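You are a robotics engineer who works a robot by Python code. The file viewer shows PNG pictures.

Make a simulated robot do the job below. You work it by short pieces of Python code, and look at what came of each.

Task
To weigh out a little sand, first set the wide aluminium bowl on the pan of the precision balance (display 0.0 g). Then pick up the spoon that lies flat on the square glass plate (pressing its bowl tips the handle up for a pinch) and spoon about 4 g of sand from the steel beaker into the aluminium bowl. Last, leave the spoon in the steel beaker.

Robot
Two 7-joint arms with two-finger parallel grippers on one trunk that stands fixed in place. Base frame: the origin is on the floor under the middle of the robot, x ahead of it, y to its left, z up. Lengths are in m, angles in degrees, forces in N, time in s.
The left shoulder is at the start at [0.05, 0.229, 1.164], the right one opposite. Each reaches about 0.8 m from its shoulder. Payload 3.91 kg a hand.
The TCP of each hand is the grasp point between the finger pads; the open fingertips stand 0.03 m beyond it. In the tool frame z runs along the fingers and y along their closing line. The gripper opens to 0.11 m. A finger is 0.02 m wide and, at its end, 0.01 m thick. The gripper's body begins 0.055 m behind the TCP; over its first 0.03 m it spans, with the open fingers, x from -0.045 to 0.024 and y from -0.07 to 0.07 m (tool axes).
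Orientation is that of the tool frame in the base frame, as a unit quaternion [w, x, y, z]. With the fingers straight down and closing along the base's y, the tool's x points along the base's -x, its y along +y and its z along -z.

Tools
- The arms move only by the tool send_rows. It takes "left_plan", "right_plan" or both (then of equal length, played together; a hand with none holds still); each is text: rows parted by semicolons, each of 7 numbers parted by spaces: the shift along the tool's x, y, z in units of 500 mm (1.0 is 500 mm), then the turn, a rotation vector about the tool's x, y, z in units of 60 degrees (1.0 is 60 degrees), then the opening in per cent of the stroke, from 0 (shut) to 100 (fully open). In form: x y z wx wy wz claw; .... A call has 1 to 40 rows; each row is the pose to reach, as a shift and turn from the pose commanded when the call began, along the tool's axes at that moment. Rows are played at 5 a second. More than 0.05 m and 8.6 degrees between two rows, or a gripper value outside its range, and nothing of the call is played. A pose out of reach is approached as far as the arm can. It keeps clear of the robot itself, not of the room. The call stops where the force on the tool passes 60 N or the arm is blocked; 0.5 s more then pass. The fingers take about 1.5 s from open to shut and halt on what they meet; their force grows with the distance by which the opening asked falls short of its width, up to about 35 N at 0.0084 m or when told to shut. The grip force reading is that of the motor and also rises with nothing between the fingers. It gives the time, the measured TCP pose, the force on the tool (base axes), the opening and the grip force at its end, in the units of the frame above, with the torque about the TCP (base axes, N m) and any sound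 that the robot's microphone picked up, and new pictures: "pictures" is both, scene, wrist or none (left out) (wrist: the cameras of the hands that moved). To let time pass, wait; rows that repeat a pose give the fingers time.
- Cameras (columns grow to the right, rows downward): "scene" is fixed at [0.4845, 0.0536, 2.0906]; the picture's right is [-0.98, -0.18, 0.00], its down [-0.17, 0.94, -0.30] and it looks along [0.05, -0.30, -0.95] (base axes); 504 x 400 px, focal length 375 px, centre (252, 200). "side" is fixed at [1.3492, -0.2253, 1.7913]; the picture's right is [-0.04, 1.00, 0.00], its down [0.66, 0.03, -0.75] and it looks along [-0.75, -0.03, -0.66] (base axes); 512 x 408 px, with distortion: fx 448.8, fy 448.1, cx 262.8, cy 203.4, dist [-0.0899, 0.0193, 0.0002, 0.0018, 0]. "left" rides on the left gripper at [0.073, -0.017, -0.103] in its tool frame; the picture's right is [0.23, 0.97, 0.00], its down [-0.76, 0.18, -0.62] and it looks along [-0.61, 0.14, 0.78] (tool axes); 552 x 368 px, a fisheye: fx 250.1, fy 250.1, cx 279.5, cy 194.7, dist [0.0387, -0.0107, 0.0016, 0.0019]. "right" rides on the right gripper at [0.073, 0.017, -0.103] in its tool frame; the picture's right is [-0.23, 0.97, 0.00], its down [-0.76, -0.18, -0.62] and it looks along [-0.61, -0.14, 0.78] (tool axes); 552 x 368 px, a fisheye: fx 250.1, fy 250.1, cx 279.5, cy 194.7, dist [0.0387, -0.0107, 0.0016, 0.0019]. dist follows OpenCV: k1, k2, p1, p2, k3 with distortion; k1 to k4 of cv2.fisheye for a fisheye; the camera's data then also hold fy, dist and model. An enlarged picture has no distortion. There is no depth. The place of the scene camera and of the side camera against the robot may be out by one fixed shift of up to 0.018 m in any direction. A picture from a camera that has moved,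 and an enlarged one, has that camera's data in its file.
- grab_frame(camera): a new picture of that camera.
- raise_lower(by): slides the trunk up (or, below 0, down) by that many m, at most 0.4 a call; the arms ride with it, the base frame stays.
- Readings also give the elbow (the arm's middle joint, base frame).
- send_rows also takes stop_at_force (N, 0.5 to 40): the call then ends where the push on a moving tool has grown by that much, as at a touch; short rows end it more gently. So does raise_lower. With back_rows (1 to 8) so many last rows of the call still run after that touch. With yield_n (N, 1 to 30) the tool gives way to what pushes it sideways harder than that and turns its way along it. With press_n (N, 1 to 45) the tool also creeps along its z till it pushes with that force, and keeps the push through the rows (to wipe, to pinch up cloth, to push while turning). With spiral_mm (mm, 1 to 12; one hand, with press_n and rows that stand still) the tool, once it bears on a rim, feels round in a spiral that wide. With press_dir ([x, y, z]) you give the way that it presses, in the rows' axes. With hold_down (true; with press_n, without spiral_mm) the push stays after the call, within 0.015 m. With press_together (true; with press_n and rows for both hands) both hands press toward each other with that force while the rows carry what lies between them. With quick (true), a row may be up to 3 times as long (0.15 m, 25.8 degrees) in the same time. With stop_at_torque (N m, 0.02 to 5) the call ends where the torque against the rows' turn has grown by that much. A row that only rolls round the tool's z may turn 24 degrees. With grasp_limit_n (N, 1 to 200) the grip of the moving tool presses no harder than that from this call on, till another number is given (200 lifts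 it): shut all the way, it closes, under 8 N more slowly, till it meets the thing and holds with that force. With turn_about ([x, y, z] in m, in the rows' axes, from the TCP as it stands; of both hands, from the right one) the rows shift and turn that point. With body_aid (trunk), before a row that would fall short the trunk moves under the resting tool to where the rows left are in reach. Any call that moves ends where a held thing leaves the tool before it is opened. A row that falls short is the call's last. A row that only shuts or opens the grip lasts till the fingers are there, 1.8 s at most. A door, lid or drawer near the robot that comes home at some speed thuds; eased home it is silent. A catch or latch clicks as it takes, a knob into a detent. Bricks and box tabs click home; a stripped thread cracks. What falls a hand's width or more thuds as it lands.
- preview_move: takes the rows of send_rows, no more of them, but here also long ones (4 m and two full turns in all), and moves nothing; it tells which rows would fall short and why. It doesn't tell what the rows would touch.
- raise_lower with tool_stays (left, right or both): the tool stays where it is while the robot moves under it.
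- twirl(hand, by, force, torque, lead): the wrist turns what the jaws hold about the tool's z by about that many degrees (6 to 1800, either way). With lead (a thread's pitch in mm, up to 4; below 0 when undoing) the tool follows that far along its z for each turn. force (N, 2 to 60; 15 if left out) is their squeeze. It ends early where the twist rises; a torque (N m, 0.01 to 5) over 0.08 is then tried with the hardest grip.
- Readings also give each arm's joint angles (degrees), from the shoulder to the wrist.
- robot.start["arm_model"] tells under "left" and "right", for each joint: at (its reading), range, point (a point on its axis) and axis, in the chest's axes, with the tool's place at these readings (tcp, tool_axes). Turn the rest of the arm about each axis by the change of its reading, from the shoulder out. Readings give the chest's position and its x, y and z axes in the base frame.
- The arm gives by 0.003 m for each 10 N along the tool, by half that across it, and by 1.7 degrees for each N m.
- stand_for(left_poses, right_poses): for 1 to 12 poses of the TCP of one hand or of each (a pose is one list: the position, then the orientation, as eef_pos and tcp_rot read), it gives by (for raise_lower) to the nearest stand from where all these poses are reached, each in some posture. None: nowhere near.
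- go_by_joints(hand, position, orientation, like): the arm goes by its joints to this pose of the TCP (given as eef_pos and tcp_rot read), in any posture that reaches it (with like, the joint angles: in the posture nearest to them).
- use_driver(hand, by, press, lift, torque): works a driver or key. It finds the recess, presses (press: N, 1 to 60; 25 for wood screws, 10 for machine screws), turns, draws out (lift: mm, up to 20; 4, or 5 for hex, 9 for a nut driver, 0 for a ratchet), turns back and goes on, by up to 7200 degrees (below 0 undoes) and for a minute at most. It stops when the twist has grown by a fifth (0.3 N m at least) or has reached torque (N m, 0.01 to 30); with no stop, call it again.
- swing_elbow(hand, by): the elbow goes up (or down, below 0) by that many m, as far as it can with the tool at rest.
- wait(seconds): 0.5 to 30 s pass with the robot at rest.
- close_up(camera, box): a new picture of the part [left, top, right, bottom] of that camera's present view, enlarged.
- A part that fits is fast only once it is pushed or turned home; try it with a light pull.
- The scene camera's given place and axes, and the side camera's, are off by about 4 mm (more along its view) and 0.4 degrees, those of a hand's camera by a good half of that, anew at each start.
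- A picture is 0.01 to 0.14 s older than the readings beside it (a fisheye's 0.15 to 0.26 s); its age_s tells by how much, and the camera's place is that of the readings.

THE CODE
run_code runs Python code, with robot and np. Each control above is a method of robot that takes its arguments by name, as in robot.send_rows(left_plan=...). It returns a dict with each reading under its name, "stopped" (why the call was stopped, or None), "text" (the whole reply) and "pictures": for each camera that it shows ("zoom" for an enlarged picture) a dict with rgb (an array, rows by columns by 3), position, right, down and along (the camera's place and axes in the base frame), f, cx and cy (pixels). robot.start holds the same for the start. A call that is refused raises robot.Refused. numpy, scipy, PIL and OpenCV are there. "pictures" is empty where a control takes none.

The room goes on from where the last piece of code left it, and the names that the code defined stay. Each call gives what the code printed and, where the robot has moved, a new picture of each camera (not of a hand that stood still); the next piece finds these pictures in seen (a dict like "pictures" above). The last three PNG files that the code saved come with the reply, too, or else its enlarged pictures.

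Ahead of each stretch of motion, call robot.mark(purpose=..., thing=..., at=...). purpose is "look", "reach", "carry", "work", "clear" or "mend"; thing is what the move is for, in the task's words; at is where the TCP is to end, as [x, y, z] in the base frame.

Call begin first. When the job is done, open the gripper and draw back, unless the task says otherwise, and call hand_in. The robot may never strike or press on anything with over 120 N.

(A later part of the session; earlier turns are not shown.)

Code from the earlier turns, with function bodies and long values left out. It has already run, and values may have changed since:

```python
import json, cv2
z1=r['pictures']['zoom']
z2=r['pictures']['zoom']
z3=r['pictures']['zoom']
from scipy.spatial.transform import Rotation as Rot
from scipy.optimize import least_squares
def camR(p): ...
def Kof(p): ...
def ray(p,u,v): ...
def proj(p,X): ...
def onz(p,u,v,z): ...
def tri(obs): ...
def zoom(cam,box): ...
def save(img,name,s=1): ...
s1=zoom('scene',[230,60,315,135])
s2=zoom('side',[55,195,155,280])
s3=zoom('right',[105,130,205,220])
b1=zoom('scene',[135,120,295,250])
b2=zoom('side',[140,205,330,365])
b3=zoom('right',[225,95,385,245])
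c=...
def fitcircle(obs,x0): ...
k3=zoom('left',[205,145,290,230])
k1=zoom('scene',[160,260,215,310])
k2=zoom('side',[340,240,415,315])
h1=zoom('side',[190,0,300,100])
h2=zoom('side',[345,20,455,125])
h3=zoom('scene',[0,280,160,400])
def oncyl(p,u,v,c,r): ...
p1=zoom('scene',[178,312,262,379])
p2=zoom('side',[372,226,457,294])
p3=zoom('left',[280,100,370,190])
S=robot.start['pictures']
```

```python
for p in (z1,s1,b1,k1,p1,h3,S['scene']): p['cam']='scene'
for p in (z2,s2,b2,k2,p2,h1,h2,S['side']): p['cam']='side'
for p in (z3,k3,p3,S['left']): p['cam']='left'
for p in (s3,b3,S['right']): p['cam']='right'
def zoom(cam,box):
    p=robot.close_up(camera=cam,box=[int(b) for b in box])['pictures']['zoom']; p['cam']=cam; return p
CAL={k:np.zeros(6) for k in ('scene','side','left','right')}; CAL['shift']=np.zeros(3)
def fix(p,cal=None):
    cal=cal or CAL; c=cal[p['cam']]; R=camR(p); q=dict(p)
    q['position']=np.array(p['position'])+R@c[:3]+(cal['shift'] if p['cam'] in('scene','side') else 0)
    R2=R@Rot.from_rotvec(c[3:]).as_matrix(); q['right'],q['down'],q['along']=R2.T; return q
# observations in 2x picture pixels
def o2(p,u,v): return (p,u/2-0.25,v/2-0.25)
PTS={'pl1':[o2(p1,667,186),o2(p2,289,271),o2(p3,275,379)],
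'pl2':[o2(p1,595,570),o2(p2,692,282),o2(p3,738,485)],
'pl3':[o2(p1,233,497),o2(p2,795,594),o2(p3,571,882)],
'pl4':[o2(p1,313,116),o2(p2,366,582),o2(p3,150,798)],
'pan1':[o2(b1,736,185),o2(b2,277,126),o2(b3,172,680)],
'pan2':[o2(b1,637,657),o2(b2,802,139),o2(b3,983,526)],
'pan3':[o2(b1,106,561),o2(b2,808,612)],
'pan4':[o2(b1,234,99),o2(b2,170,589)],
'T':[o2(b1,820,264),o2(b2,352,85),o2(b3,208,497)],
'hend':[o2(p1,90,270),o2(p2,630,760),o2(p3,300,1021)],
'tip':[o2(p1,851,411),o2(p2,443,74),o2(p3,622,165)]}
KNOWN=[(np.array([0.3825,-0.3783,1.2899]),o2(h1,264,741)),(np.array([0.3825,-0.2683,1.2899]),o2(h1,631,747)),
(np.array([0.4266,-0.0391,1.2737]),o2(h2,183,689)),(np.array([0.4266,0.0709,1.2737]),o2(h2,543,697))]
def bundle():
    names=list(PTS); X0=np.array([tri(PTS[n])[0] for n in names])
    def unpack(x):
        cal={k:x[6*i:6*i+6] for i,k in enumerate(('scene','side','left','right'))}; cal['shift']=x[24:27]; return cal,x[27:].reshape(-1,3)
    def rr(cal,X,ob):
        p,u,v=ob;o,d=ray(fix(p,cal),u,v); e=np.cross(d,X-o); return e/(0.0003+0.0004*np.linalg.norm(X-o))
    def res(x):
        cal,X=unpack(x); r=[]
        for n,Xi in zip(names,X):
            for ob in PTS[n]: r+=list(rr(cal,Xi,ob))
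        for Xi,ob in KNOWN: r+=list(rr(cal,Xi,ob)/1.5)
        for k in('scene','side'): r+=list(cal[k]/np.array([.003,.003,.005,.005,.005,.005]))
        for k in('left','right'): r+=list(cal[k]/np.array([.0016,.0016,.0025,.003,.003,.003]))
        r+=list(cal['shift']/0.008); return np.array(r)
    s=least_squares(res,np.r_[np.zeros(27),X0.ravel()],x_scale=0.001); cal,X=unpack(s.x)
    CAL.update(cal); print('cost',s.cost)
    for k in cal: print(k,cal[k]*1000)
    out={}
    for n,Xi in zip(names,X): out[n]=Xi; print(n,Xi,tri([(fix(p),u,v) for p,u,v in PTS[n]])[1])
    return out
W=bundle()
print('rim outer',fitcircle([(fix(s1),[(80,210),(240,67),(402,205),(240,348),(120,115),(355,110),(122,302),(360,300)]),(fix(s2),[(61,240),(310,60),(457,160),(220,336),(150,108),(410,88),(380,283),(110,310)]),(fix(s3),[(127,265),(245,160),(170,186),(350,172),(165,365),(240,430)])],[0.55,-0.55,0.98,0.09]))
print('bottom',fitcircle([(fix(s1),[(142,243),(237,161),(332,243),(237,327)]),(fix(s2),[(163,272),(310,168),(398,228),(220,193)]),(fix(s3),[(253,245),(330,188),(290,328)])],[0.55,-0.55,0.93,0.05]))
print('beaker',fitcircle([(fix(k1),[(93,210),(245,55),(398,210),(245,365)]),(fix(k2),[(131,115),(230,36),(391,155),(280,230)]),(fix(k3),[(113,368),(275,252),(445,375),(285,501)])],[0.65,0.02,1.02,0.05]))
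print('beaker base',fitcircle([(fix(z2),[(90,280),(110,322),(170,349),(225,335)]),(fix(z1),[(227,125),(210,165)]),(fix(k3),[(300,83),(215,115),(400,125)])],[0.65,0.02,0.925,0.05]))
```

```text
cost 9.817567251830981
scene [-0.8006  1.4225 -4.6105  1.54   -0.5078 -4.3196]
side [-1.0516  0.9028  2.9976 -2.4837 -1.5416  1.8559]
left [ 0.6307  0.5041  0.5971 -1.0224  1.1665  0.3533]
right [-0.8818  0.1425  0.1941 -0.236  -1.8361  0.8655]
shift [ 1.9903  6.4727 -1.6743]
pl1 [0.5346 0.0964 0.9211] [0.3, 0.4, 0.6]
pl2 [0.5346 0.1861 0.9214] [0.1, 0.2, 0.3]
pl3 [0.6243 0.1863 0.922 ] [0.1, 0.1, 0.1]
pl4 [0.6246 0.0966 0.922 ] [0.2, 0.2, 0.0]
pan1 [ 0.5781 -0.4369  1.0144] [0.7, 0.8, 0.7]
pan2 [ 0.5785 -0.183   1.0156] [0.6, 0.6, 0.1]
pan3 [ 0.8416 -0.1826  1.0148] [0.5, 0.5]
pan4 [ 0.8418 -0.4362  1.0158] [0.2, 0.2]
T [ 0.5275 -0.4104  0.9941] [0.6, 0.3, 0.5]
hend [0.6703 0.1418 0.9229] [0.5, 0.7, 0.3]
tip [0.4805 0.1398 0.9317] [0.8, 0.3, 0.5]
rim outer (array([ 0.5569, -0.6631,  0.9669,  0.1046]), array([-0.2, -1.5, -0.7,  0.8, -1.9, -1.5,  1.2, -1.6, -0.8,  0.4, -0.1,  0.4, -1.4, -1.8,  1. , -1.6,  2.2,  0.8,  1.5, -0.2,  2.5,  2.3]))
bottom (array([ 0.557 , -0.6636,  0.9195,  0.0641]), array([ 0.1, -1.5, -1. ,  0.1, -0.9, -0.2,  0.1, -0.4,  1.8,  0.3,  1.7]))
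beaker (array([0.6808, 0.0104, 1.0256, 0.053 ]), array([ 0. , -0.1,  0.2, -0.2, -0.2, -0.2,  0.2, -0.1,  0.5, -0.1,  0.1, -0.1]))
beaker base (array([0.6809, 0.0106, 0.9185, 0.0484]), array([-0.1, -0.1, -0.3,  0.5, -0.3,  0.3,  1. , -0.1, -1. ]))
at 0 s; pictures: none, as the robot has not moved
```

```python
def onplane(p,u,v,P,n):
    o,d=ray(p,u,v); return o+d*((P-o)@n)/(d@n)
ax=W['hend']-W['tip']; n=np.cross(ax,[0,0,1]); n/=np.linalg.norm(n)
for u,v in [(622,165),(509,492),(502,512),(492,540),(478,580),(445,660),(405,750),(365,840),(330,930),(313,975),(304,1005),(300,1021)]:
    print('L',onplane(fix(p3),u/2-.25,v/2-.25,W['tip'],n))
for u,v in [(443,74),(508,262),(515,290),(522,330),(552,450),(585,600),(608,695),(622,740),(630,760)]:
    print('S',onplane(fix(p2),u/2-.25,v/2-.25,W['tip'],n))
for u,v in [(851,411),(840,378),(805,338),(760,312),(710,304),(660,312),(620,342),(604,372),(615,420),(660,463),(720,482),(790,473),(830,450),(125,248),(117,300),(280,282),(272,327),(540,346),(536,370)]:
    print('top',onz(fix(p1),u/2-.25,v/2-.25,0.932))
AM=robot.start['arm_model']
def q2R(q): return Rot.from_quat([q[1],q[2],q[3],q[0]]).as_matrix()
def R2q(R):
    q=Rot.from_matrix(R).as_quat(); return [float(q[3]),float(q[0]),float(q[1]),float(q[2])]
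def fk(h,q,chest=np.array([0,0,1.164])):
    m=AM[h]; R=np.eye(3); t=np.zeros(3); pts=[]
    for i in range(7):
        P=np.array(m['point'][i]); a=np.array(m['axis'][i]); a=a/np.linalg.norm(a)
        pts.append(R@P+t+chest)
        Ri=Rot.from_rotvec(a*np.radians(q[i]-m['at'][i])).as_matrix()
        t=t+R@(P-Ri@P); R=R@Ri
    return R@np.array(m['tcp'])+t+chest, R@np.array(m['tool_axes']).T, np.array(pts)
def ik(h,P,R,q0,chest=np.array([0,0,1.164]),w=2e-5):
    rg=np.array(AM[h]['range']); q0=np.clip(q0,rg[:,0]+.5,rg[:,1]-.5)
    def res(q):
        p,r,_=fk(h,q,chest); return np.r_[p-P,0.2*Rot.from_matrix(r@R.T).as_rotvec(),w*(q-q0)]
    s=least_squares(res,q0,bounds=(rg[:,0],rg[:,1]),x_scale=50); return s.x,np.linalg.norm(s.fun[:6])
for h in('left','right'):
    for e in (2,10,20,30,40):
        q=np.array(AM[h]['at']); q[3]=e; pts=fk(h,q)[2]; print(h,e,np.linalg.norm(pts[5]-pts[1]))
```

```text
L [0.4801 0.1398 0.933 ]
L [0.5397 0.1404 0.936 ]
L [0.5436 0.1405 0.9361]
L [0.5492 0.1405 0.9362]
L [0.5573 0.1406 0.9365]
L [0.5757 0.1408 0.934 ]
L [0.5987 0.1411 0.9291]
L [0.6233 0.1413 0.9239]
L [0.6471 0.1415 0.9218]
L [0.6593 0.1417 0.9211]
L [0.6664 0.1417 0.9224]
L [0.6697 0.1418 0.9236]
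S [0.481  0.1399 0.9319]
S [0.5435 0.1405 0.9357]
S [0.5512 0.1406 0.9349]
S [0.5605 0.1407 0.9322]
S [0.5921 0.141  0.9288]
S [0.6282 0.1414 0.9226]
S [0.6511 0.1416 0.9198]
S [0.6628 0.1417 0.92  ]
S [0.6687 0.1418 0.921 ]
top [0.4804 0.1389 0.932 ]
top [0.4844 0.1321 0.932 ]
top [0.4945 0.1247 0.932 ]
top [0.5064 0.1209 0.932 ]
top [0.5187 0.1213 0.932 ]
top [0.5303 0.1254 0.932 ]
top [0.5385 0.1339 0.932 ]
top [0.541  0.1413 0.932 ]
top [0.5361 0.1514 0.932 ]
top [0.5235 0.1589 0.932 ]
top [0.5084 0.1604 0.932 ]
top [0.4922 0.1554 0.932 ]
top [0.4837 0.1485 0.932 ]
top [0.6619 0.135  0.932 ]
top [0.661 0.147 0.932]
top [0.6229 0.1357 0.932 ]
top [0.6225 0.1461 0.932 ]
top [0.5575 0.1383 0.932 ]
top [0.5573 0.1439 0.932 ]
left 2 0.6105773815852614
left 10 0.6111463748727737
left 20 0.6076727598344396
left 30 0.5995756505257295
left 40 0.5869167229514912
right 2 0.6105403641889735
right 10 0.6111034283061734
right 20 0.6076227128247139
right 30 0.5995188992627206
right 40 0.5868537153295056
at 0 s; pictures: none, as the robot has not moved
```

```python
from scipy.spatial.transform import Slerp
from scipy.special import comb
A=lambda *a: np.array(a,float)
unit=lambda v: np.array(v,float)/np.linalg.norm(v)
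last=dict(robot.start)
CMD={h:[np.array(last[h+'_eef_pos'],float),q2R(last[h+'_tcp_rot']),0.11] for h in('left','right')}
def rows(h,poses):
    P0,R0,_=CMD[h]; out=[]
    for P,R,w in poses:
        s=R0.T@(P-P0)/0.5; rv=np.degrees(Rot.from_matrix(R0.T@R).as_rotvec())/60
        out.append(' '.join('%.5f'%v for v in (*s,*rv))+' %.2f'%np.clip(w/0.11*100,0,100))
    return '; '.join(out)
def bez(ctrl,t):
    n=len(ctrl)-1; return sum(comb(n,i)*t**i*(1-t)**(n-i)*np.array(c,float) for i,c in enumerate(ctrl))
def slerp(R0,R1,t): return R0@Rot.from_rotvec(Rot.from_matrix(R0.T@R1).as_rotvec()*t).as_matrix()
def ang(R0,R1): return np.degrees(Rot.from_matrix(R0.T@R1).magnitude())
def timed(f,v=0.04,w=7.5,n=None,ramp=0.25):
    ts=np.linspace(0,1,201); ps=[f(t) for t in ts]
    c=np.r_[0,np.cumsum([max(np.linalg.norm(b[0]-a[0])/v,ang(a[1],b[1])/w,1e-9) for a,b in zip(ps,ps[1:])])]
    n=n or max(2,int(np.ceil(c[-1]/(1-ramp))))
    u=np.linspace(0,1,1001); vel=np.minimum(1,np.minimum(u,1-u)/max(ramp,1e-6)); s=np.cumsum(vel); s/=s[-1]
    return [f(float(np.interp(np.interp((i+1)/n,u,s)*c[-1],c,ts))) for i in range(n)]
def path(start,P,R=None,wd=None,via=(),rot=(0,1),op=(0,1),**k):
    P0,R0,w0=start; R=R0 if R is None else R; wd=w0 if wd is None else wd
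    ph=lambda t,r: float(np.clip((t-r[0])/(r[1]-r[0]),0,1))
    return timed(lambda t:(bez([P0,*via,P],t),slerp(R0,R,ph(t,rot)),w0+(wd-w0)*ph(t,op)),**k)
def status(r,hs):
    print('t',r['t'],'stopped',r['stopped'],'chest',r.get('chest position'))
    for h in hs:
        print(h,'pos',r[h+'_eef_pos'],'err mm',np.round((np.array(r[h+'_eef_pos'])-CMD[h][0])*1000,1),'deg %.2f'%ang(q2R(r[h+'_tcp_rot']),CMD[h][1]),'F',r[h+'_force'],'T',r[h+'_ft_torque'],'w',r[h+'_width'],'g',r[h+'_grip_force'],'\n   q',r[h+'_joint angles'],'elbow',r[h+'_elbow'])
    for l in r['text'].split('\n'):
        if not l.startswith(('left_','right_','t:','chest','trunk')): print('  >',l)
def go(left=None,right=None,**k):
    global last
    pl={h:p for h,p in(('left',left),('right',right)) if p}
    r=robot.send_rows(**{h+'_plan':rows(h,p) for h,p in pl.items()},**k); last=r
    for h,p in pl.items():
        CMD[h]=[np.array(p[-1][0]),np.array(p[-1][1]),p[-1][2]]
    status(r,pl)
    if r['stopped']:
        for h in pl: CMD[h][0]=np.array(r[h+'_eef_pos'],float); CMD[h][1]=q2R(r[h+'_tcp_rot'])
    return r
def prev(left=None,right=None):
    pl={h:p for h,p in(('left',left),('right',right)) if p}
    print([len(p) for p in pl.values()],robot.preview_move(**{h+'_plan':rows(h,p) for h,p in pl.items()})['text'])
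def chain(h,poses,q=None,every=4):
    q=np.array(last[h+'_joint angles'] if q is None else q,float)
    for i,(P,R,_) in enumerate(poses):
        q,e=ik(h,P,R,q)
        if i%every==every-1 or i==len(poses)-1: print(i,np.round(q),'%.4f'%e,'elbow',fk(h,q)[2][3])
    return q
def Ryz(y,z):
    z=unit(z); y=unit(y-z*(y@z)); return np.stack([np.cross(y,z),y,z],1)
def Rxz(x,z):
    x=unit(x); z=unit(z-x*(x@z)); return np.stack([x,np.cross(z,x),z],1)
cs=lambda a:np.cos(np.radians(a)); sn=lambda a:np.sin(np.radians(a)); Z=A(0,0,1)
psi=150; er=A(cs(psi),sn(psi),0)
Rb=Ryz(er*cs(38)-Z*sn(38),-er*sn(38)-Z*cs(38))
bowl=A(0.557,-0.663,0.966); Pb=bowl+er*0.1015+Rb[:,2]*0.002
pre=Pb-Rb[:,2]*0.065
pr=path(CMD['right'],pre,Rb,0.03,via=[pre-Rb[:,2]*0.1],rot=(0,0.9))
prev(right=pr+[(Pb,Rb,0.03)]); chain('right',pr)
for sg in (1,-1):
    Rl=Rxz(sg*A(-cs(26),0,-sn(26)),A(0,-cs(15),-sn(15)))
    pl=path(CMD['left'],A(0.61,0.23,1.03),Rl,0.04,via=[A(.55,.25,1.2)]); pl+=path(pl[-1],A(0.61,0.16,1.01))
    print('option',sg); prev(left=pl[:40]); q=chain('left',pl)
    for pit,P in ((20,A(.64,.16,1.12)),(75,A(.66,.08,1.1)),(0,A(.66,.17,1.12)),(55,A(.68,-.19,1.19))):
        d=A(cs(-15),sn(-15),0); s=np.cross(d,Z)
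        pl=path(pl[-1],P,Rxz(sg*(s*cs(pit)-Z*sn(pit)),d)); q=chain('left',pl,q,every=99)
```

```text
[17] every row is in reach
3 [  -9.  129.   33.   92.  126. -104.   14.] 0.0000 elbow [ 0.0974 -0.4624  1.3634]
7 [ -1. 106.  21. 104.  95. -97.  -9.] 0.0000 elbow [ 0.0707 -0.5243  1.2581]
11 [ -6.  74.  30. 106.  58. -92. -48.] 0.0000 elbow [ 0.0594 -0.5296  1.0861]
15 [ -9.  69.  28. 101.  53. -78. -60.] 0.0000 elbow [ 0.0524 -0.5222  1.0615]
option 1
[19] left hand would fall short: row 12, 13, 14, 15, 16, 17, 18, 19 (row 12: joint 7 at its end (1 is at the shoulder); short by 0.008 m and 2.0 degrees; another posture of the arm reaches the last pose; with body_aid the robot looks for a place from which the rows are in reach)
3 [ 122.   23.  -82.   76.  -62.  106. -121.] 0.0000 elbow [0.2972 0.3334 1.3204]
7 [ 103.   46.  -76.   81.  -61.   85. -147.] 0.0000 elbow [0.2724 0.4387 1.2193]
11 [  57.   27.   -8.   66.  -90.  100. -172.] 0.0076 elbow [0.294  0.3656 1.0287]
15 [  48.   22.    1.   67.  -90.   95. -172.] 0.0534 elbow [0.2766 0.3431 0.9848]
18 [  46.   19.   -7.   70.  -90.   86. -172.] 0.0472 elbow [0.2743 0.3254 0.972 ]
12 [  33.   -4.   -0.  103. -163.   49. -125.] 0.0000 elbow [0.2357 0.2067 0.916 ]
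9 [  36.   -2.  -12.   94. -164.   39. -172.] 0.0211 elbow [0.2461 0.213  0.9237]
13 [  40.  -23.   20.   98. -162.   54. -133.] 0.0000 elbow [0.2485 0.1143 0.9544]
12 [ 102.  -19. -108.   44. -163.   46.  -46.] 0.0000 elbow [0.332  0.1095 1.216 ]
option -1
[33] left hand would fall short: row 15, 16, 17 (row 15: joint 6 at its end (1 is at the shoulder); short by 0.009 m and 4.0 degrees; another posture of the arm reaches the last pose; with body_aid the robot looks for a place from which the rows are in reach)
3 [ 128.   11.  -88.   63.  -54.  115. -112.] 0.0000 elbow [0.2935 0.2681 1.3528]
7 [ 124.   17.  -98.   57.  -43.  115. -106.] 0.0000 elbow [0.3019 0.3005 1.3312]
11 [ 121.   19. -118.   44.  -23.  115. -100.] 0.0000 elbow [0.3108 0.3154 1.309 ]
15 [ 113.   21. -135.   33.    0.  115.  -89.] 0.0028 elbow [0.3265 0.3244 1.2687]
19 [ 100.   24. -126.   24.    5.  112.  -68.] 0.0000 elbow [0.3362 0.3427 1.2043]
23 [  96.   33. -126.   35.   14.   94.  -53.] 0.0000 elbow [0.32   0.382  1.1785]
27 [  94.   37. -126.   44.   18.   81.  -47.] 0.0000 elbow [0.3082 0.4016 1.17  ]
31 [  93.   35. -126.   51.   20.   71.  -48.] 0.0000 elbow [0.3134 0.3937 1.1682]
32 [  93.   34. -125.   53.   20.   68.  -48.] 0.0000 elbow [0.3168 0.388  1.1667]
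12 [ 53.  39. -48. 103.   2. -39. -54.] 0.0000 elbow [0.2573 0.4124 1.023 ]
9 [ 67.  31. -71.  95. -10. -44. -87.] 0.0000 elbow [0.3059 0.3742 1.0644]
13 [ 50.  34. -41.  98.   7. -36. -45.] 0.0000 elbow [0.2602 0.3935 1.0051]
12 [ 83. -20. -68.  44. -11. -46. -72.] 0.0000 elbow [0.3339 0.1062 1.1357]
at 0 s; pictures: scene, side
```

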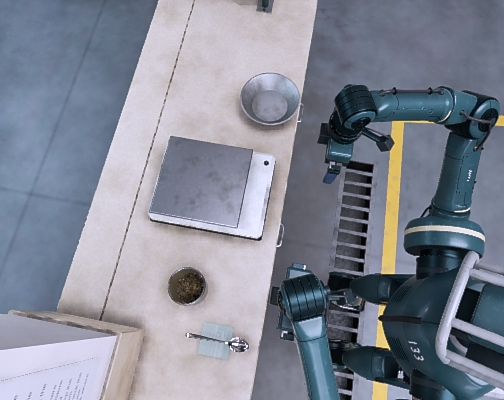

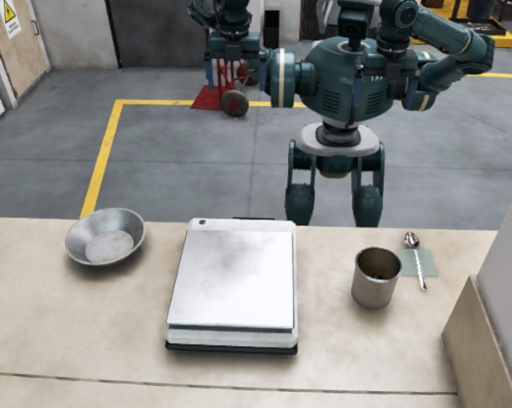

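```python
robot.mark(purpose='reach',thing='wide aluminium bowl',at=Pb.tolist())
r=go(right=pr)
def grab(cam):
    p=robot.grab_frame(camera=cam)['pictures'][cam]; p['cam']=cam; return p
def circ(c,r,n=72): return [A(c[0]+r*cs(a),c[1]+r*sn(a),c[2]) for a in np.arange(n)*360/n]
def overlay(p,pts,name,s=2,g=1):
    im=cv2.resize(np.clip((p['rgb']/255.)**g*255,0,255).astype(np.uint8),None,fx=s,fy=s,interpolation=cv2.INTER_CUBIC)
    if len(pts):
        for u,v in proj(fix(p),pts):
            if abs(u)<5000 and abs(v)<5000: cv2.circle(im,(int(round((u+.5)*s-.5)),int(round((v+.5)*s-.5))),2,(255,0,0),-1)
    save(im,name)
g1=grab('right'); overlay(g1,circ(bowl,0.1035)+circ(A(.557,-.663,.9205),0.064),'g1.png')
```

```text
t 3.7 stopped None chest [0.0006, -0.0003, 1.1632]
right pos [0.4372, -0.5924, 1.0146] err mm [ 1.7  0.5 -1. ] deg 0.27 F [-0.1, 0.2, -0.5] T [0.0, 0.0, 0.0] w 0.0315 g 0.0 
   q [-4.2, 66.7, 26.4, 101.3, 51.2, -81.1, -62.3] elbow [0.057, -0.5194, 1.0488]
  > right joints allow a turn about the tool's z of: [350.0, -120.0]
at 4 s; pictures: scene, right, side, g1.png
```

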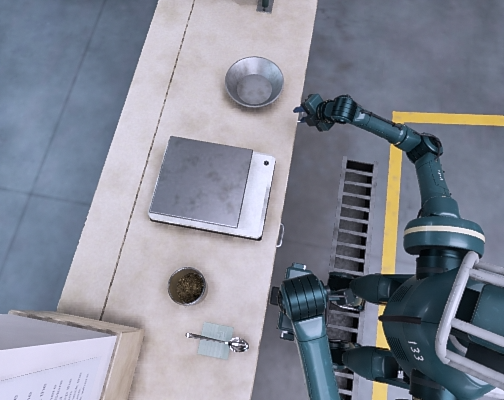

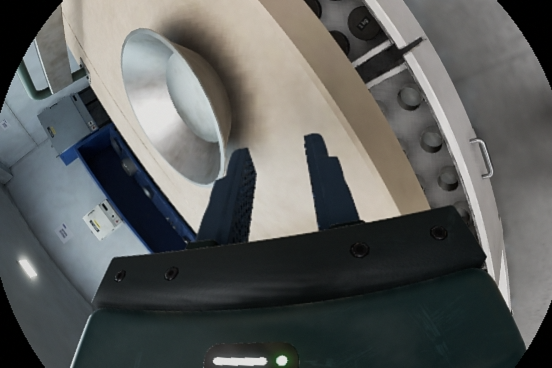

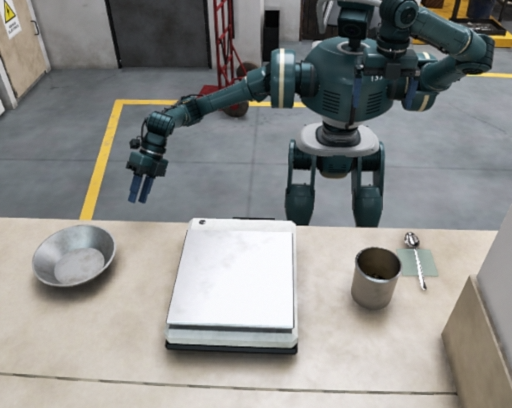

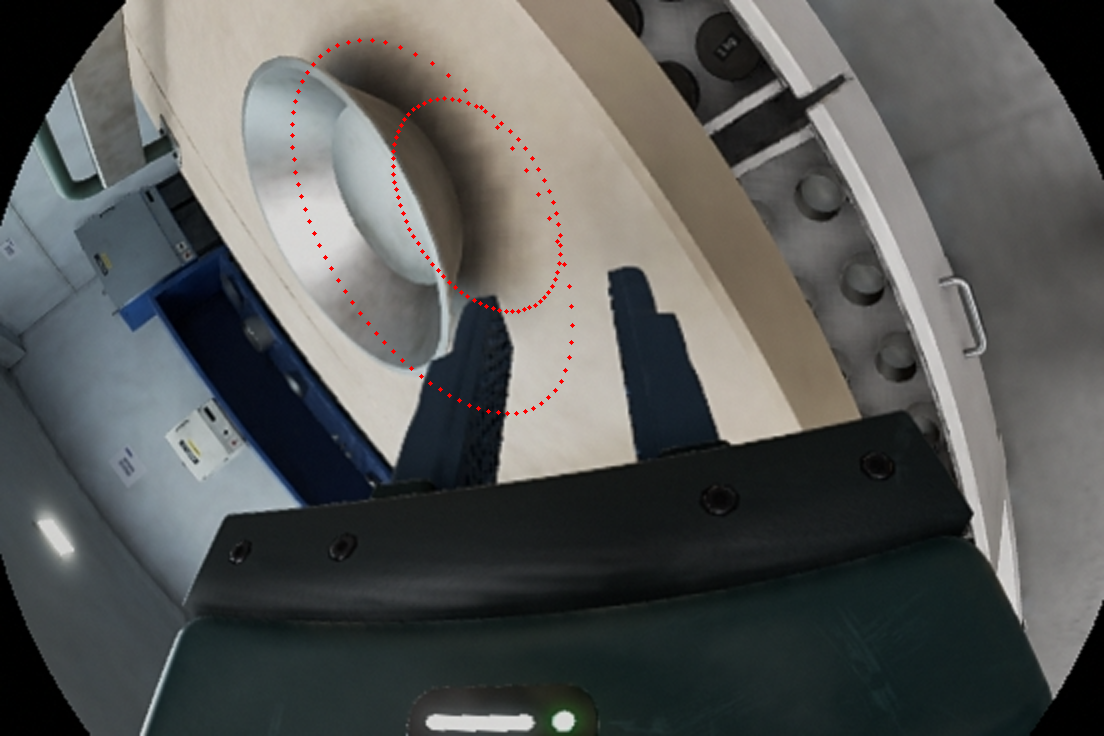

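```python
s1=zoom('scene',[212,48,297,116]); s2=zoom('side',[22,215,127,299]); s3=zoom('right',[90,18,265,193])
```

```text
at 4 s; pictures: 027_zoom.png, 028_zoom.png, 029_zoom.png
```

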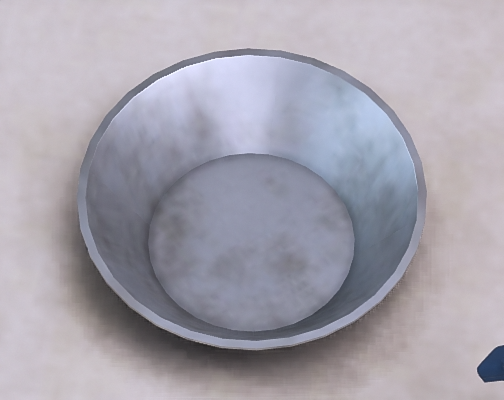

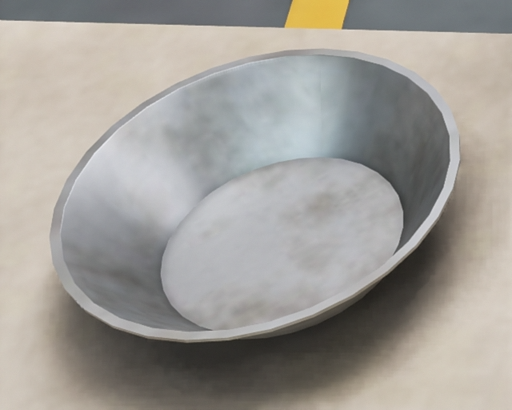

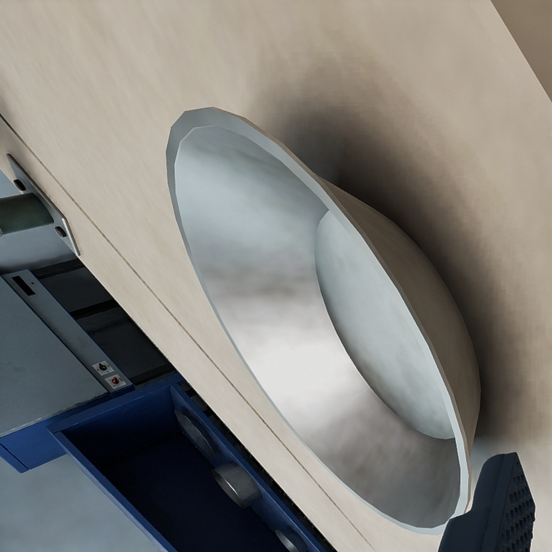

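```python
o1=(fix(s1),[(78,200),(250,48),(426,200),(250,350),(122,99),(380,97),(120,300),(380,301)])
o2_=(fix(s2),[(50,240),(320,49),(460,160),(195,342),(150,99),(415,75),(380,282),(100,322)])
o3=(fix(s3),[(166,165),(186,110),(213,107),(285,145),(345,213),(430,335),(470,490),(415,533),(290,440),(200,283)])
print(fitcircle([o1,o2_,o3],[.6,-.7,.966,.1])); print(fitcircle([o1,o2_],[.6,-.7,.966,.1]))
print('inner rim',fitcircle([(fix(s1),[(86,200),(250,55),(418,200),(250,341)]),(fix(s2),[(61,240),(320,55),(450,155),(200,332)]),(fix(s3),[(175,165),(195,127),(220,125),(461,480),(420,528)])],[.6,-.7,.966,.1]))
print('bottom',fitcircle([(fix(s1),[(148,240),(250,153),(354,242),(250,331)]),(fix(s2),[(161,272),(320,157),(403,220),(220,188)]),(fix(s3),[(315,260),(329,211),(360,375),(440,438)])],[.6,-.7,.92,.06]))
print('outer base',[np.linalg.norm(onz(fix(s3),u,v,0.918)[:2]-A(0.62,-0.722)) for u,v in[(440,277),(470,340),(480,390)]])
```

```text
(array([ 0.6238, -0.7173,  0.9671,  0.1076]), array([-4.8, -1. , -3.1, -4.4, -3.2, -1.6, -3.9, -4.2,  2.6, -4.9, -9. , -1. ,  0.1, -9.1, -4.2,  1.8, -4.1, -0.8,  1.2,  6. ,  6.3, 12.7, 10. ,  6.8, 17. ,
       -5.3]))
(array([ 0.6238, -0.7229,  0.9637,  0.1048]), array([-0.6, -0.9, -1. ,  1.7, -1.4, -1.3,  2. ,  0.3,  1.4,  1.1, -1.7, -0.8,  2.2, -1.5, -0.1,  0.7]))
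inner rim (array([ 0.6241, -0.7174,  0.9663,  0.1013]), array([-3.5,  0.7, -1.3, -4.6,  3.6, -2.5, -8.4, -1.9, -1.9,  0.2,  1.8,  9.4,  8.4]))
bottom (array([ 0.6244, -0.7189,  0.9184,  0.0637]), array([-1. ,  1.6,  0.7, -1.9,  4.8,  0.7, -5. ,  3.6, -7.1, -2.3, -1.8,  7.6]))
outer base [np.float64(0.0732783815880947), np.float64(0.07714651389943951), np.float64(0.07940913905193507)]
at 4 s; pictures: none, as the robot has not moved
```

```python
r=robot.wait(seconds=0.5); last=r; status(r,['right'])
s1=zoom('scene',[212,48,297,116]); s2=zoom('side',[22,215,127,299]); s3=zoom('right',[90,18,265,193])
```

```text
t 4.2 stopped None chest [0.0006, -0.0003, 1.1632]
right pos [0.4374, -0.5922, 1.0144] err mm [ 1.9  0.7 -1.2] deg 0.27 F [0.0, -1.1, 0.4] T [0.03, -0.02, 0.0] w 0.0315 g 0.0 
   q [-4.2, 66.7, 26.4, 101.3, 51.1, -81.0, -62.3] elbow [0.063, -0.5189, 1.0473]
at 4 s; pictures: scene, side, 031_zoom.png, 032_zoom.png, 033_zoom.png
```

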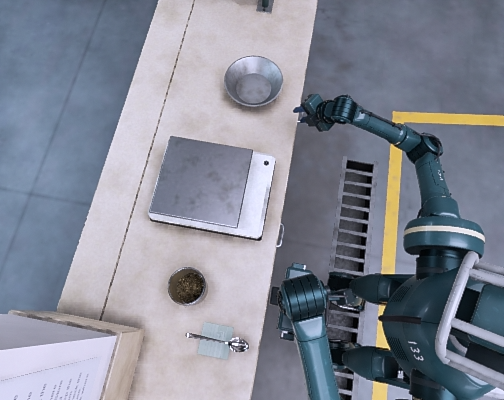

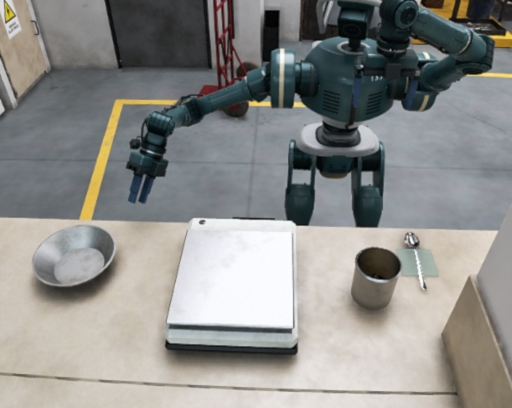

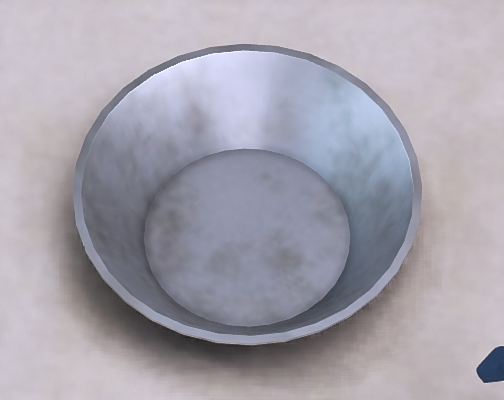

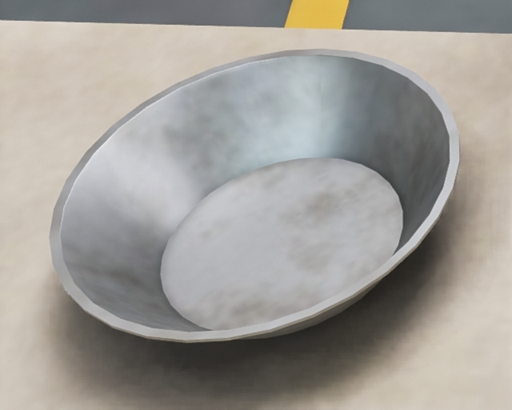

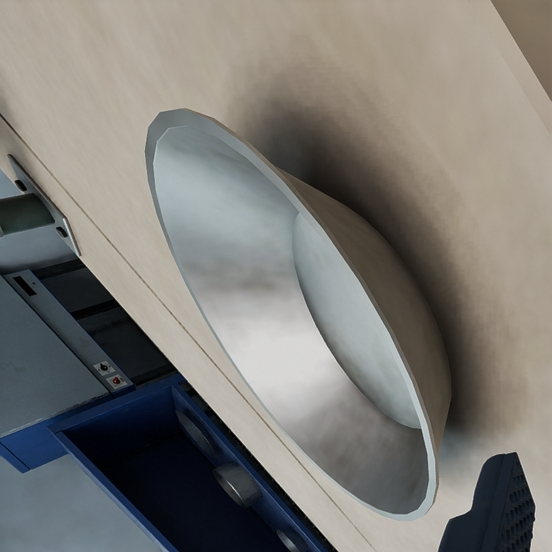

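```python
o1=(fix(s1),[(73,196),(246,44),(422,196),(246,345),(118,95),(376,93),(116,296),(376,297)])
o2_=(fix(s2),[(50,240),(320,49),(460,160),(195,342),(150,99),(415,75),(380,282),(100,322)])
o3=(fix(s3),[(145,155),(162,111),(185,108),(245,139),(310,214),(400,345),(438,480),(403,520),(272,420),(178,270)])
print(fitcircle([o1,o2_,o3],[.6,-.7,.966,.1])); print(fitcircle([o1,o2_],[.6,-.7,.966,.1]))
print('inner rim',fitcircle([(fix(s1),[(82,196),(246,51),(414,196),(246,336)]),(fix(s2),[(61,240),(320,55),(450,155),(200,332)]),(fix(s3),[(153,165),(170,127),(195,124),(428,480),(400,515)])],[.6,-.7,.966,.1]))
print('bottom',fitcircle([(fix(s1),[(144,236),(246,149),(350,238),(246,326)]),(fix(s2),[(161,272),(320,157),(403,220),(220,188)]),(fix(s3),[(292,245),(299,213),(345,370),(419,429)])],[.6,-.7,.92,.06]))
```

```text
(array([ 0.6277, -0.7211,  0.9711,  0.1052]), array([-2.7, -3.3, -0.2,  1.5, -4.6, -2. ,  0.8,  1.6, -1.4, -3. , -0.9,  0.7, -3. , -3.4,  2.4,  0.5,  2.3,  2. ,  2.2,  3.3, -0.4,  2.8, -0.6, -2.4,  4. ,
        3.8]))
(array([ 0.6265, -0.722 ,  0.9669,  0.1045]), array([-0.4,  0.1, -0.5,  0.3, -1. , -0.4,  1.2,  0.1,  0.3,  0.7, -0.8, -0.6,  1.1, -1.1,  0.8,  0.2]))
inner rim (array([ 0.6267, -0.7222,  0.9704,  0.0994]), array([-1. , -3. , -0.3,  1.8, -1.3, -2.4, -0.1,  0.8,  2.9,  1.4,  1.6, -2. ,  1.4]))
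bottom (array([ 0.6273, -0.7217,  0.9231,  0.0636]), array([-1. , -2.1,  0.5,  1. , -0.3, -0.9, -0.3, -1.7,  2.7,  1.9, -0. ,  0.3]))
at 4 s; pictures: none, as the robot has not moved
```

```python
def toolpts(h,r=None):
    r=r or last; P=np.array(r[h+'_eef_pos']); R=q2R(r[h+'_tcp_rot']); w=r[h+'_width']/2
    return [P+R@A(x,s*(w+y),0.03) for s in(-1,1) for y in(0,0.01) for x in(-.01,.01)]
f1=zoom('scene',[280,92,330,132]); f2=zoom('side',[112,165,172,213]); f3=zoom('right',[205,110,345,250])
for k,p in dict(f1=f1,f2=f2,f3=f3).items(): overlay(p,toolpts('right'),k+'.png',g=0.5)
print(np.array(toolpts('right')))
for p in(f1,f2,f3): print(np.round(proj(fix(p),toolpts('right'))*2+.5).tolist())
```

```text
[[ 0.4691 -0.5989  1.0004]
 [ 0.4592 -0.6162  1.0003]
 [ 0.476  -0.6028  1.0065]
 [ 0.466  -0.6201  1.0065]
 [ 0.4476 -0.5864  0.9811]
 [ 0.4376 -0.6038  0.981 ]
 [ 0.4407 -0.5825  0.9749]
 [ 0.4308 -0.5998  0.9749]]
[[281.0, 425.0], [356.0, 344.0], [248.0, 378.0], [323.0, 297.0], [385.0, 571.0], [459.0, 491.0], [418.0, 617.0], [492.0, 536.0]]
[[405.0, 650.0], [313.0, 607.0], [361.0, 649.0], [270.0, 605.0], [536.0, 653.0], [446.0, 611.0], [577.0, 654.0], [487.0, 612.0]]
[[442.0, 509.0], [373.0, 305.0], [332.0, 531.0], [255.0, 330.0], [803.0, 438.0], [762.0, 222.0], [921.0, 415.0], [891.0, 194.0]]
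at 4 s; pictures: f1.png, f2.png, f3.png
```

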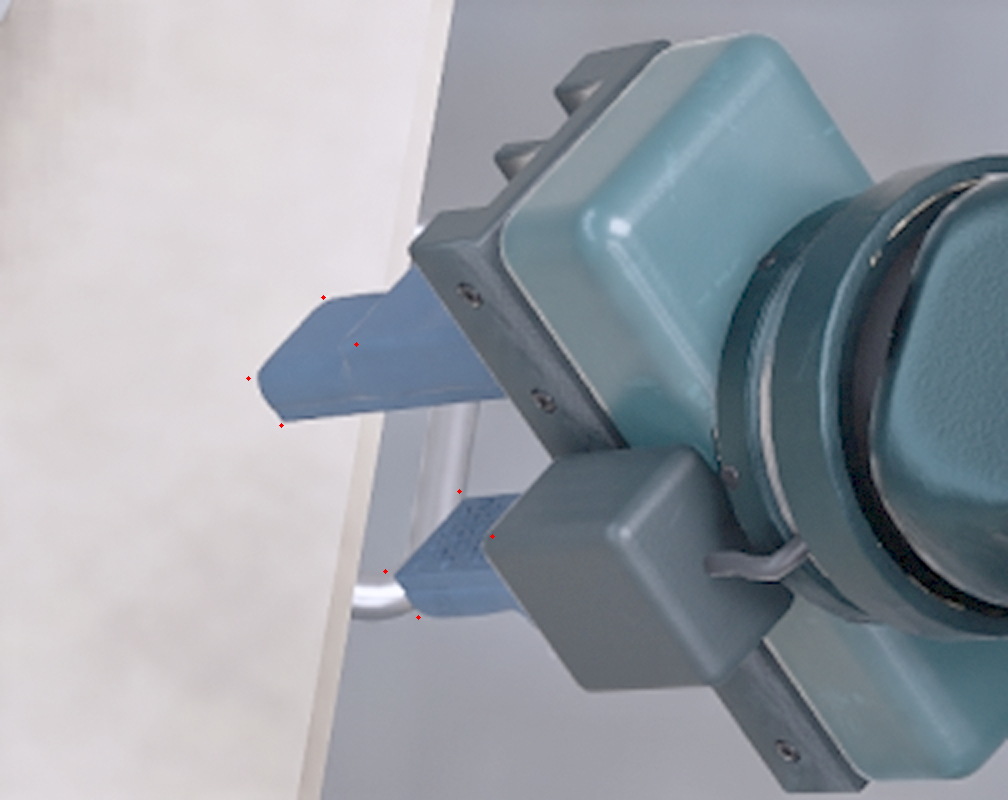

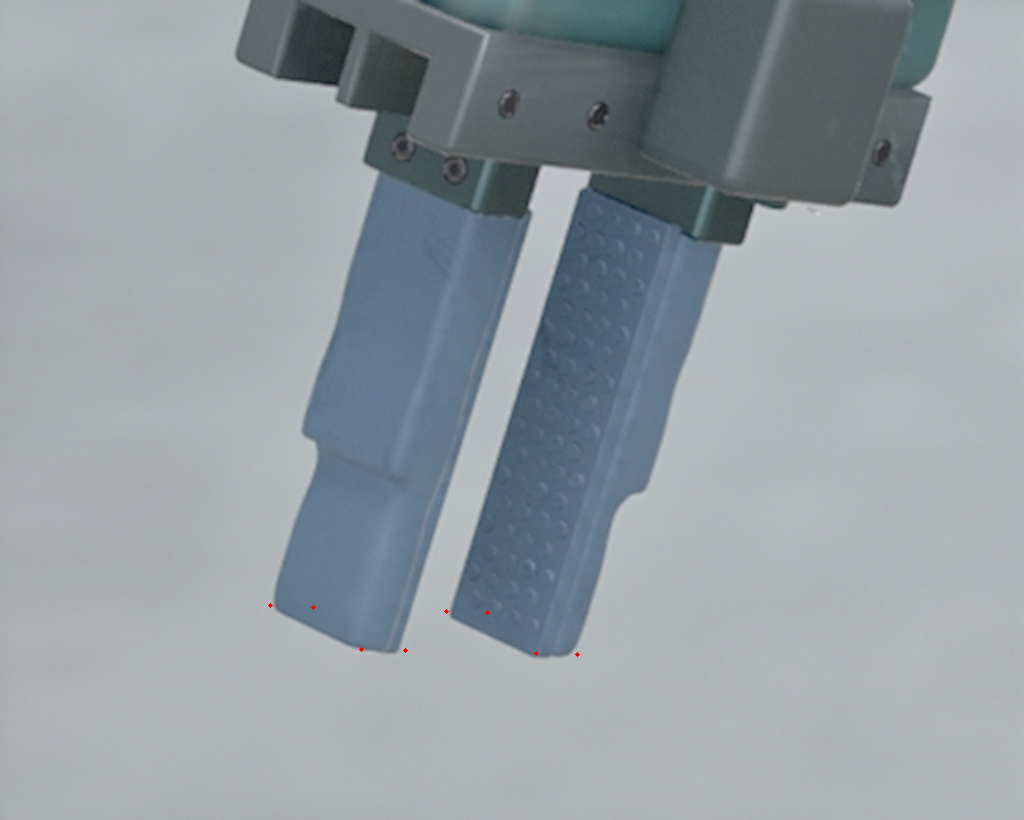

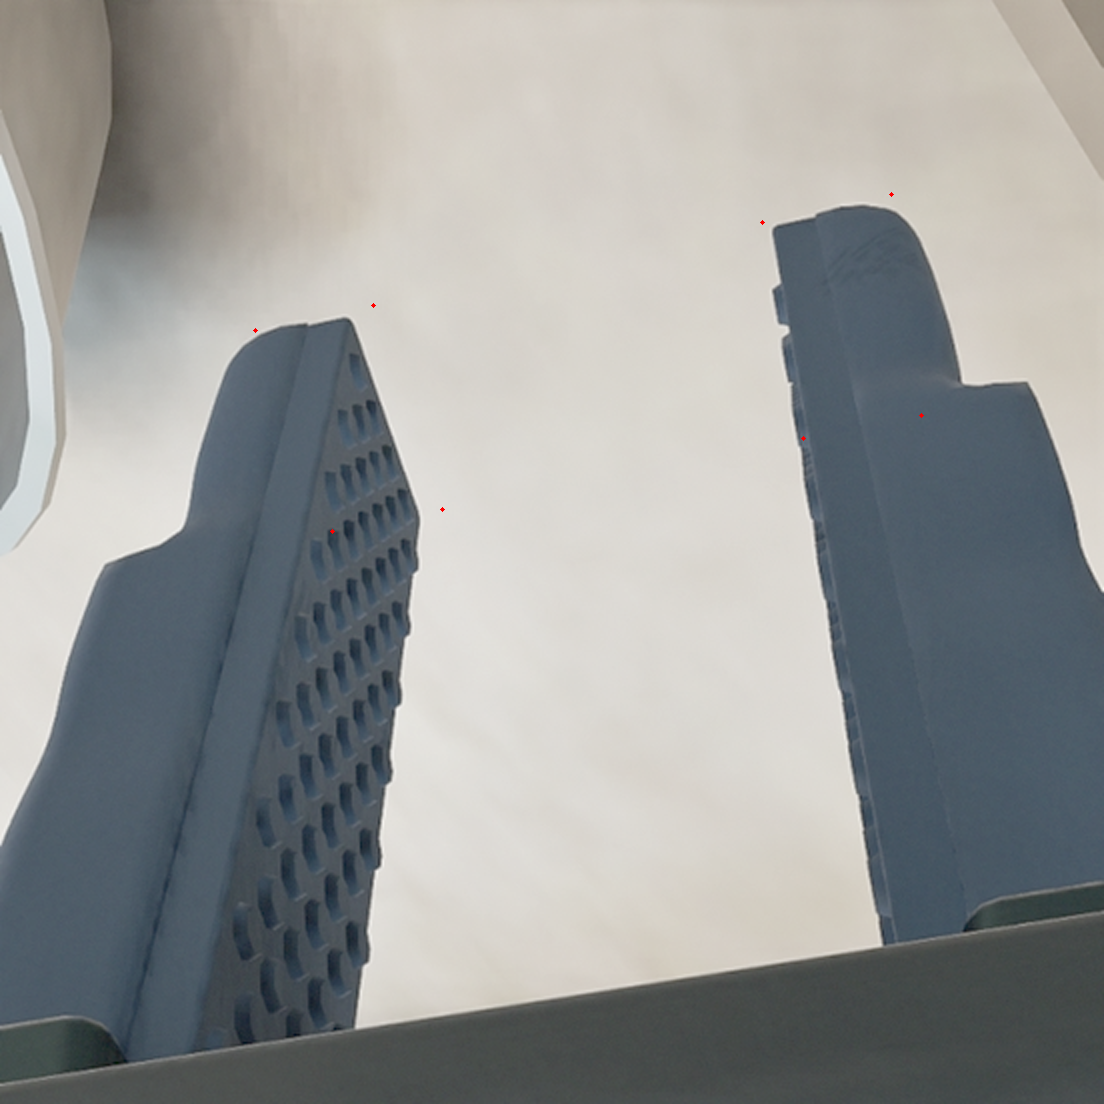

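```python
def tp(h,x,s,r=None):
    r=r or last; return np.array(r[h+'_eef_pos'])+q2R(r[h+'_tcp_rot'])@A(x,s*(r[h+'_width']/2+0.0015),0.03)
KNOWN+=[(tp('right',-.01,-1),o2(f1,283,422)),(tp('right',-.01,1),o2(f1,394,577)),(tp('right',.01,1),o2(f1,468,498)),
(tp('right',-.01,-1),o2(f2,397,652)),(tp('right',-.01,1),o2(f2,539,657)),(tp('right',.01,1),o2(f2,450,615)),
(tp('right',-.01,-1),o2(f3,420,518)),(tp('right',.01,-1),o2(f3,349,316)),(tp('right',.01,1),o2(f3,772,226))]
W=bundle()
fc=fitcircle([(fix(s1),o1[1]),(fix(s2),o2_[1]),(fix(s3),o3[1])],[.6,-.7,.966,.1]); print(fc)
bowl=A(0.627,-0.722,0.968); Pb=bowl+er*0.1015+Rb[:,2]*0.002
pre=Pb-Rb[:,2]*0.045
pr=path(CMD['right'],pre,via=[pre-Rb[:,2]*0.03])
prev(right=pr+[(Pb,Rb,.03)])
robot.mark(purpose='reach',thing='wide aluminium bowl',at=Pb.tolist())
r=go(right=pr)
g1=grab('right'); overlay(g1,circ(bowl,0.1045)+circ(A(.627,-.722,.9215),0.064),'g1.png')
```

```text
cost 10.846956888756742
scene [-0.7004  1.3641 -4.7696  2.0662 -0.7029 -5.28  ]
side [-0.9368  1.1015  3.1822 -1.5407 -1.889   1.6794]
left [ 0.6085  0.4125  0.6354 -0.8504  1.2153  0.1717]
right [-0.2681 -0.5286 -0.1774 -1.8277 -2.4084  0.8344]
shift [ 1.8812  6.9145 -2.5349]
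pl1 [0.5343 0.0962 0.9214] [0.3, 0.4, 0.6]
pl2 [0.5343 0.1859 0.9218] [0.1, 0.2, 0.3]
pl3 [0.6239 0.186  0.9223] [0.1, 0.1, 0.1]
pl4 [0.6242 0.0965 0.9223] [0.2, 0.2, 0.0]
pan1 [ 0.5782 -0.4366  1.0147] [0.6, 0.7, 0.6]
pan2 [ 0.5784 -0.1828  1.0159] [0.7, 0.6, 0.2]
pan3 [ 0.8413 -0.1824  1.015 ] [0.5, 0.5]
pan4 [ 0.8417 -0.4357  1.0163] [0.2, 0.2]
T [ 0.5276 -0.4101  0.9944] [0.8, 0.4, 0.6]
hend [0.6698 0.1416 0.9231] [0.5, 0.7, 0.3]
tip [0.4802 0.1396 0.9322] [0.8, 0.4, 0.5]
(array([ 0.6275, -0.721 ,  0.9709,  0.1053]), array([-2.1, -3.1, -1. ,  1.2, -3.9, -2.4,  1. ,  0.8, -1.8, -2.7, -0.8,  0.3, -2.9, -3.1,  2.2,  0. ,  2.2,  2.1,  2.4,  3.6,  0.1,  3.2, -0.6, -2.5,  4.1,
        3.7]))
[5] every row is in reach
t 5.6 stopped None chest [0.0006, -0.0003, 1.1632]
right pos [0.5176, -0.6573, 1.0023] err mm [1.4 0.7 0.4] deg 0.36 F [0.3, 0.4, -0.9] T [-0.02, 0.0, 0.01] w 0.0315 g 0.1 
   q [35.4, 65.8, -9.8, 70.6, 51.0, -71.5, -74.6] elbow [0.1414, -0.5093, 1.0669]
  > right joints allow a turn about the tool's z of: [320.0, -100.0]
at 6 s; pictures: scene, right, side, g1.png
```

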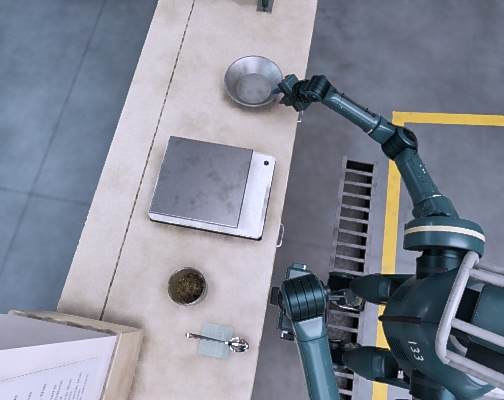

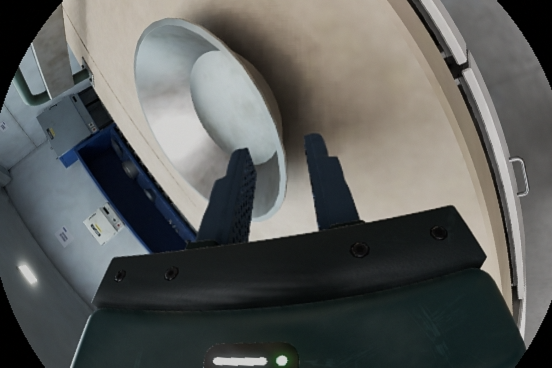

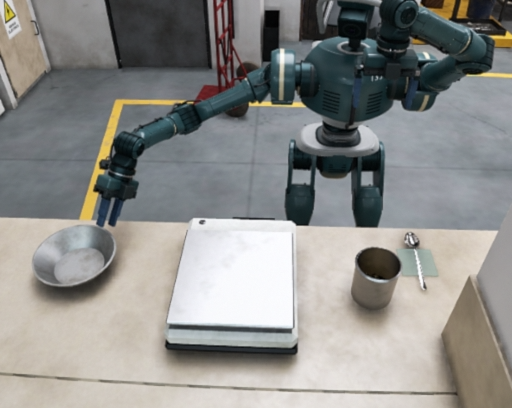

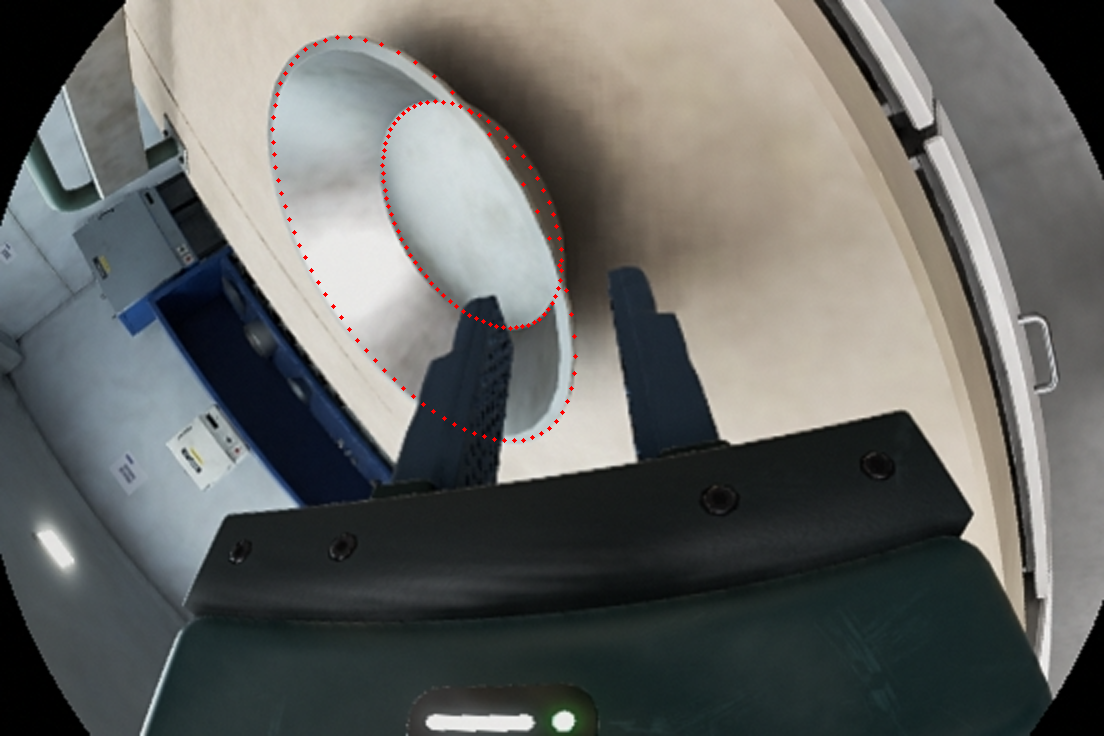

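```python
Pb=A(0.627,-0.722,0.9672)+er*0.1022+Rb[:,2]*0.002
pr=path(CMD['right'],Pb,v=0.016)+[(Pb,Rb,0.03),(Pb,Rb,0.0),(Pb,Rb,0.0)]
r=go(right=pr)
s2=zoom('side',[22,180,147,299])
```

```text
t 7.7 stopped None chest [0.0004, -0.0001, 1.1632]
right pos [0.5415, -0.6704, 0.9679] err mm [1.9 1.1 2.3] deg 0.31 F [-0.4, 0.0, 1.8] T [-0.01, 0.02, 0.02] w 0.0023 g 35.1 
   q [41.7, 60.0, -13.5, 59.5, 47.5, -66.5, -80.0] elbow [0.1668, -0.4932, 1.056]
  > right joints allow a turn about the tool's z of: [320.0, -100.0]
at 8 s; pictures: scene, right, side, 043_zoom.png
```

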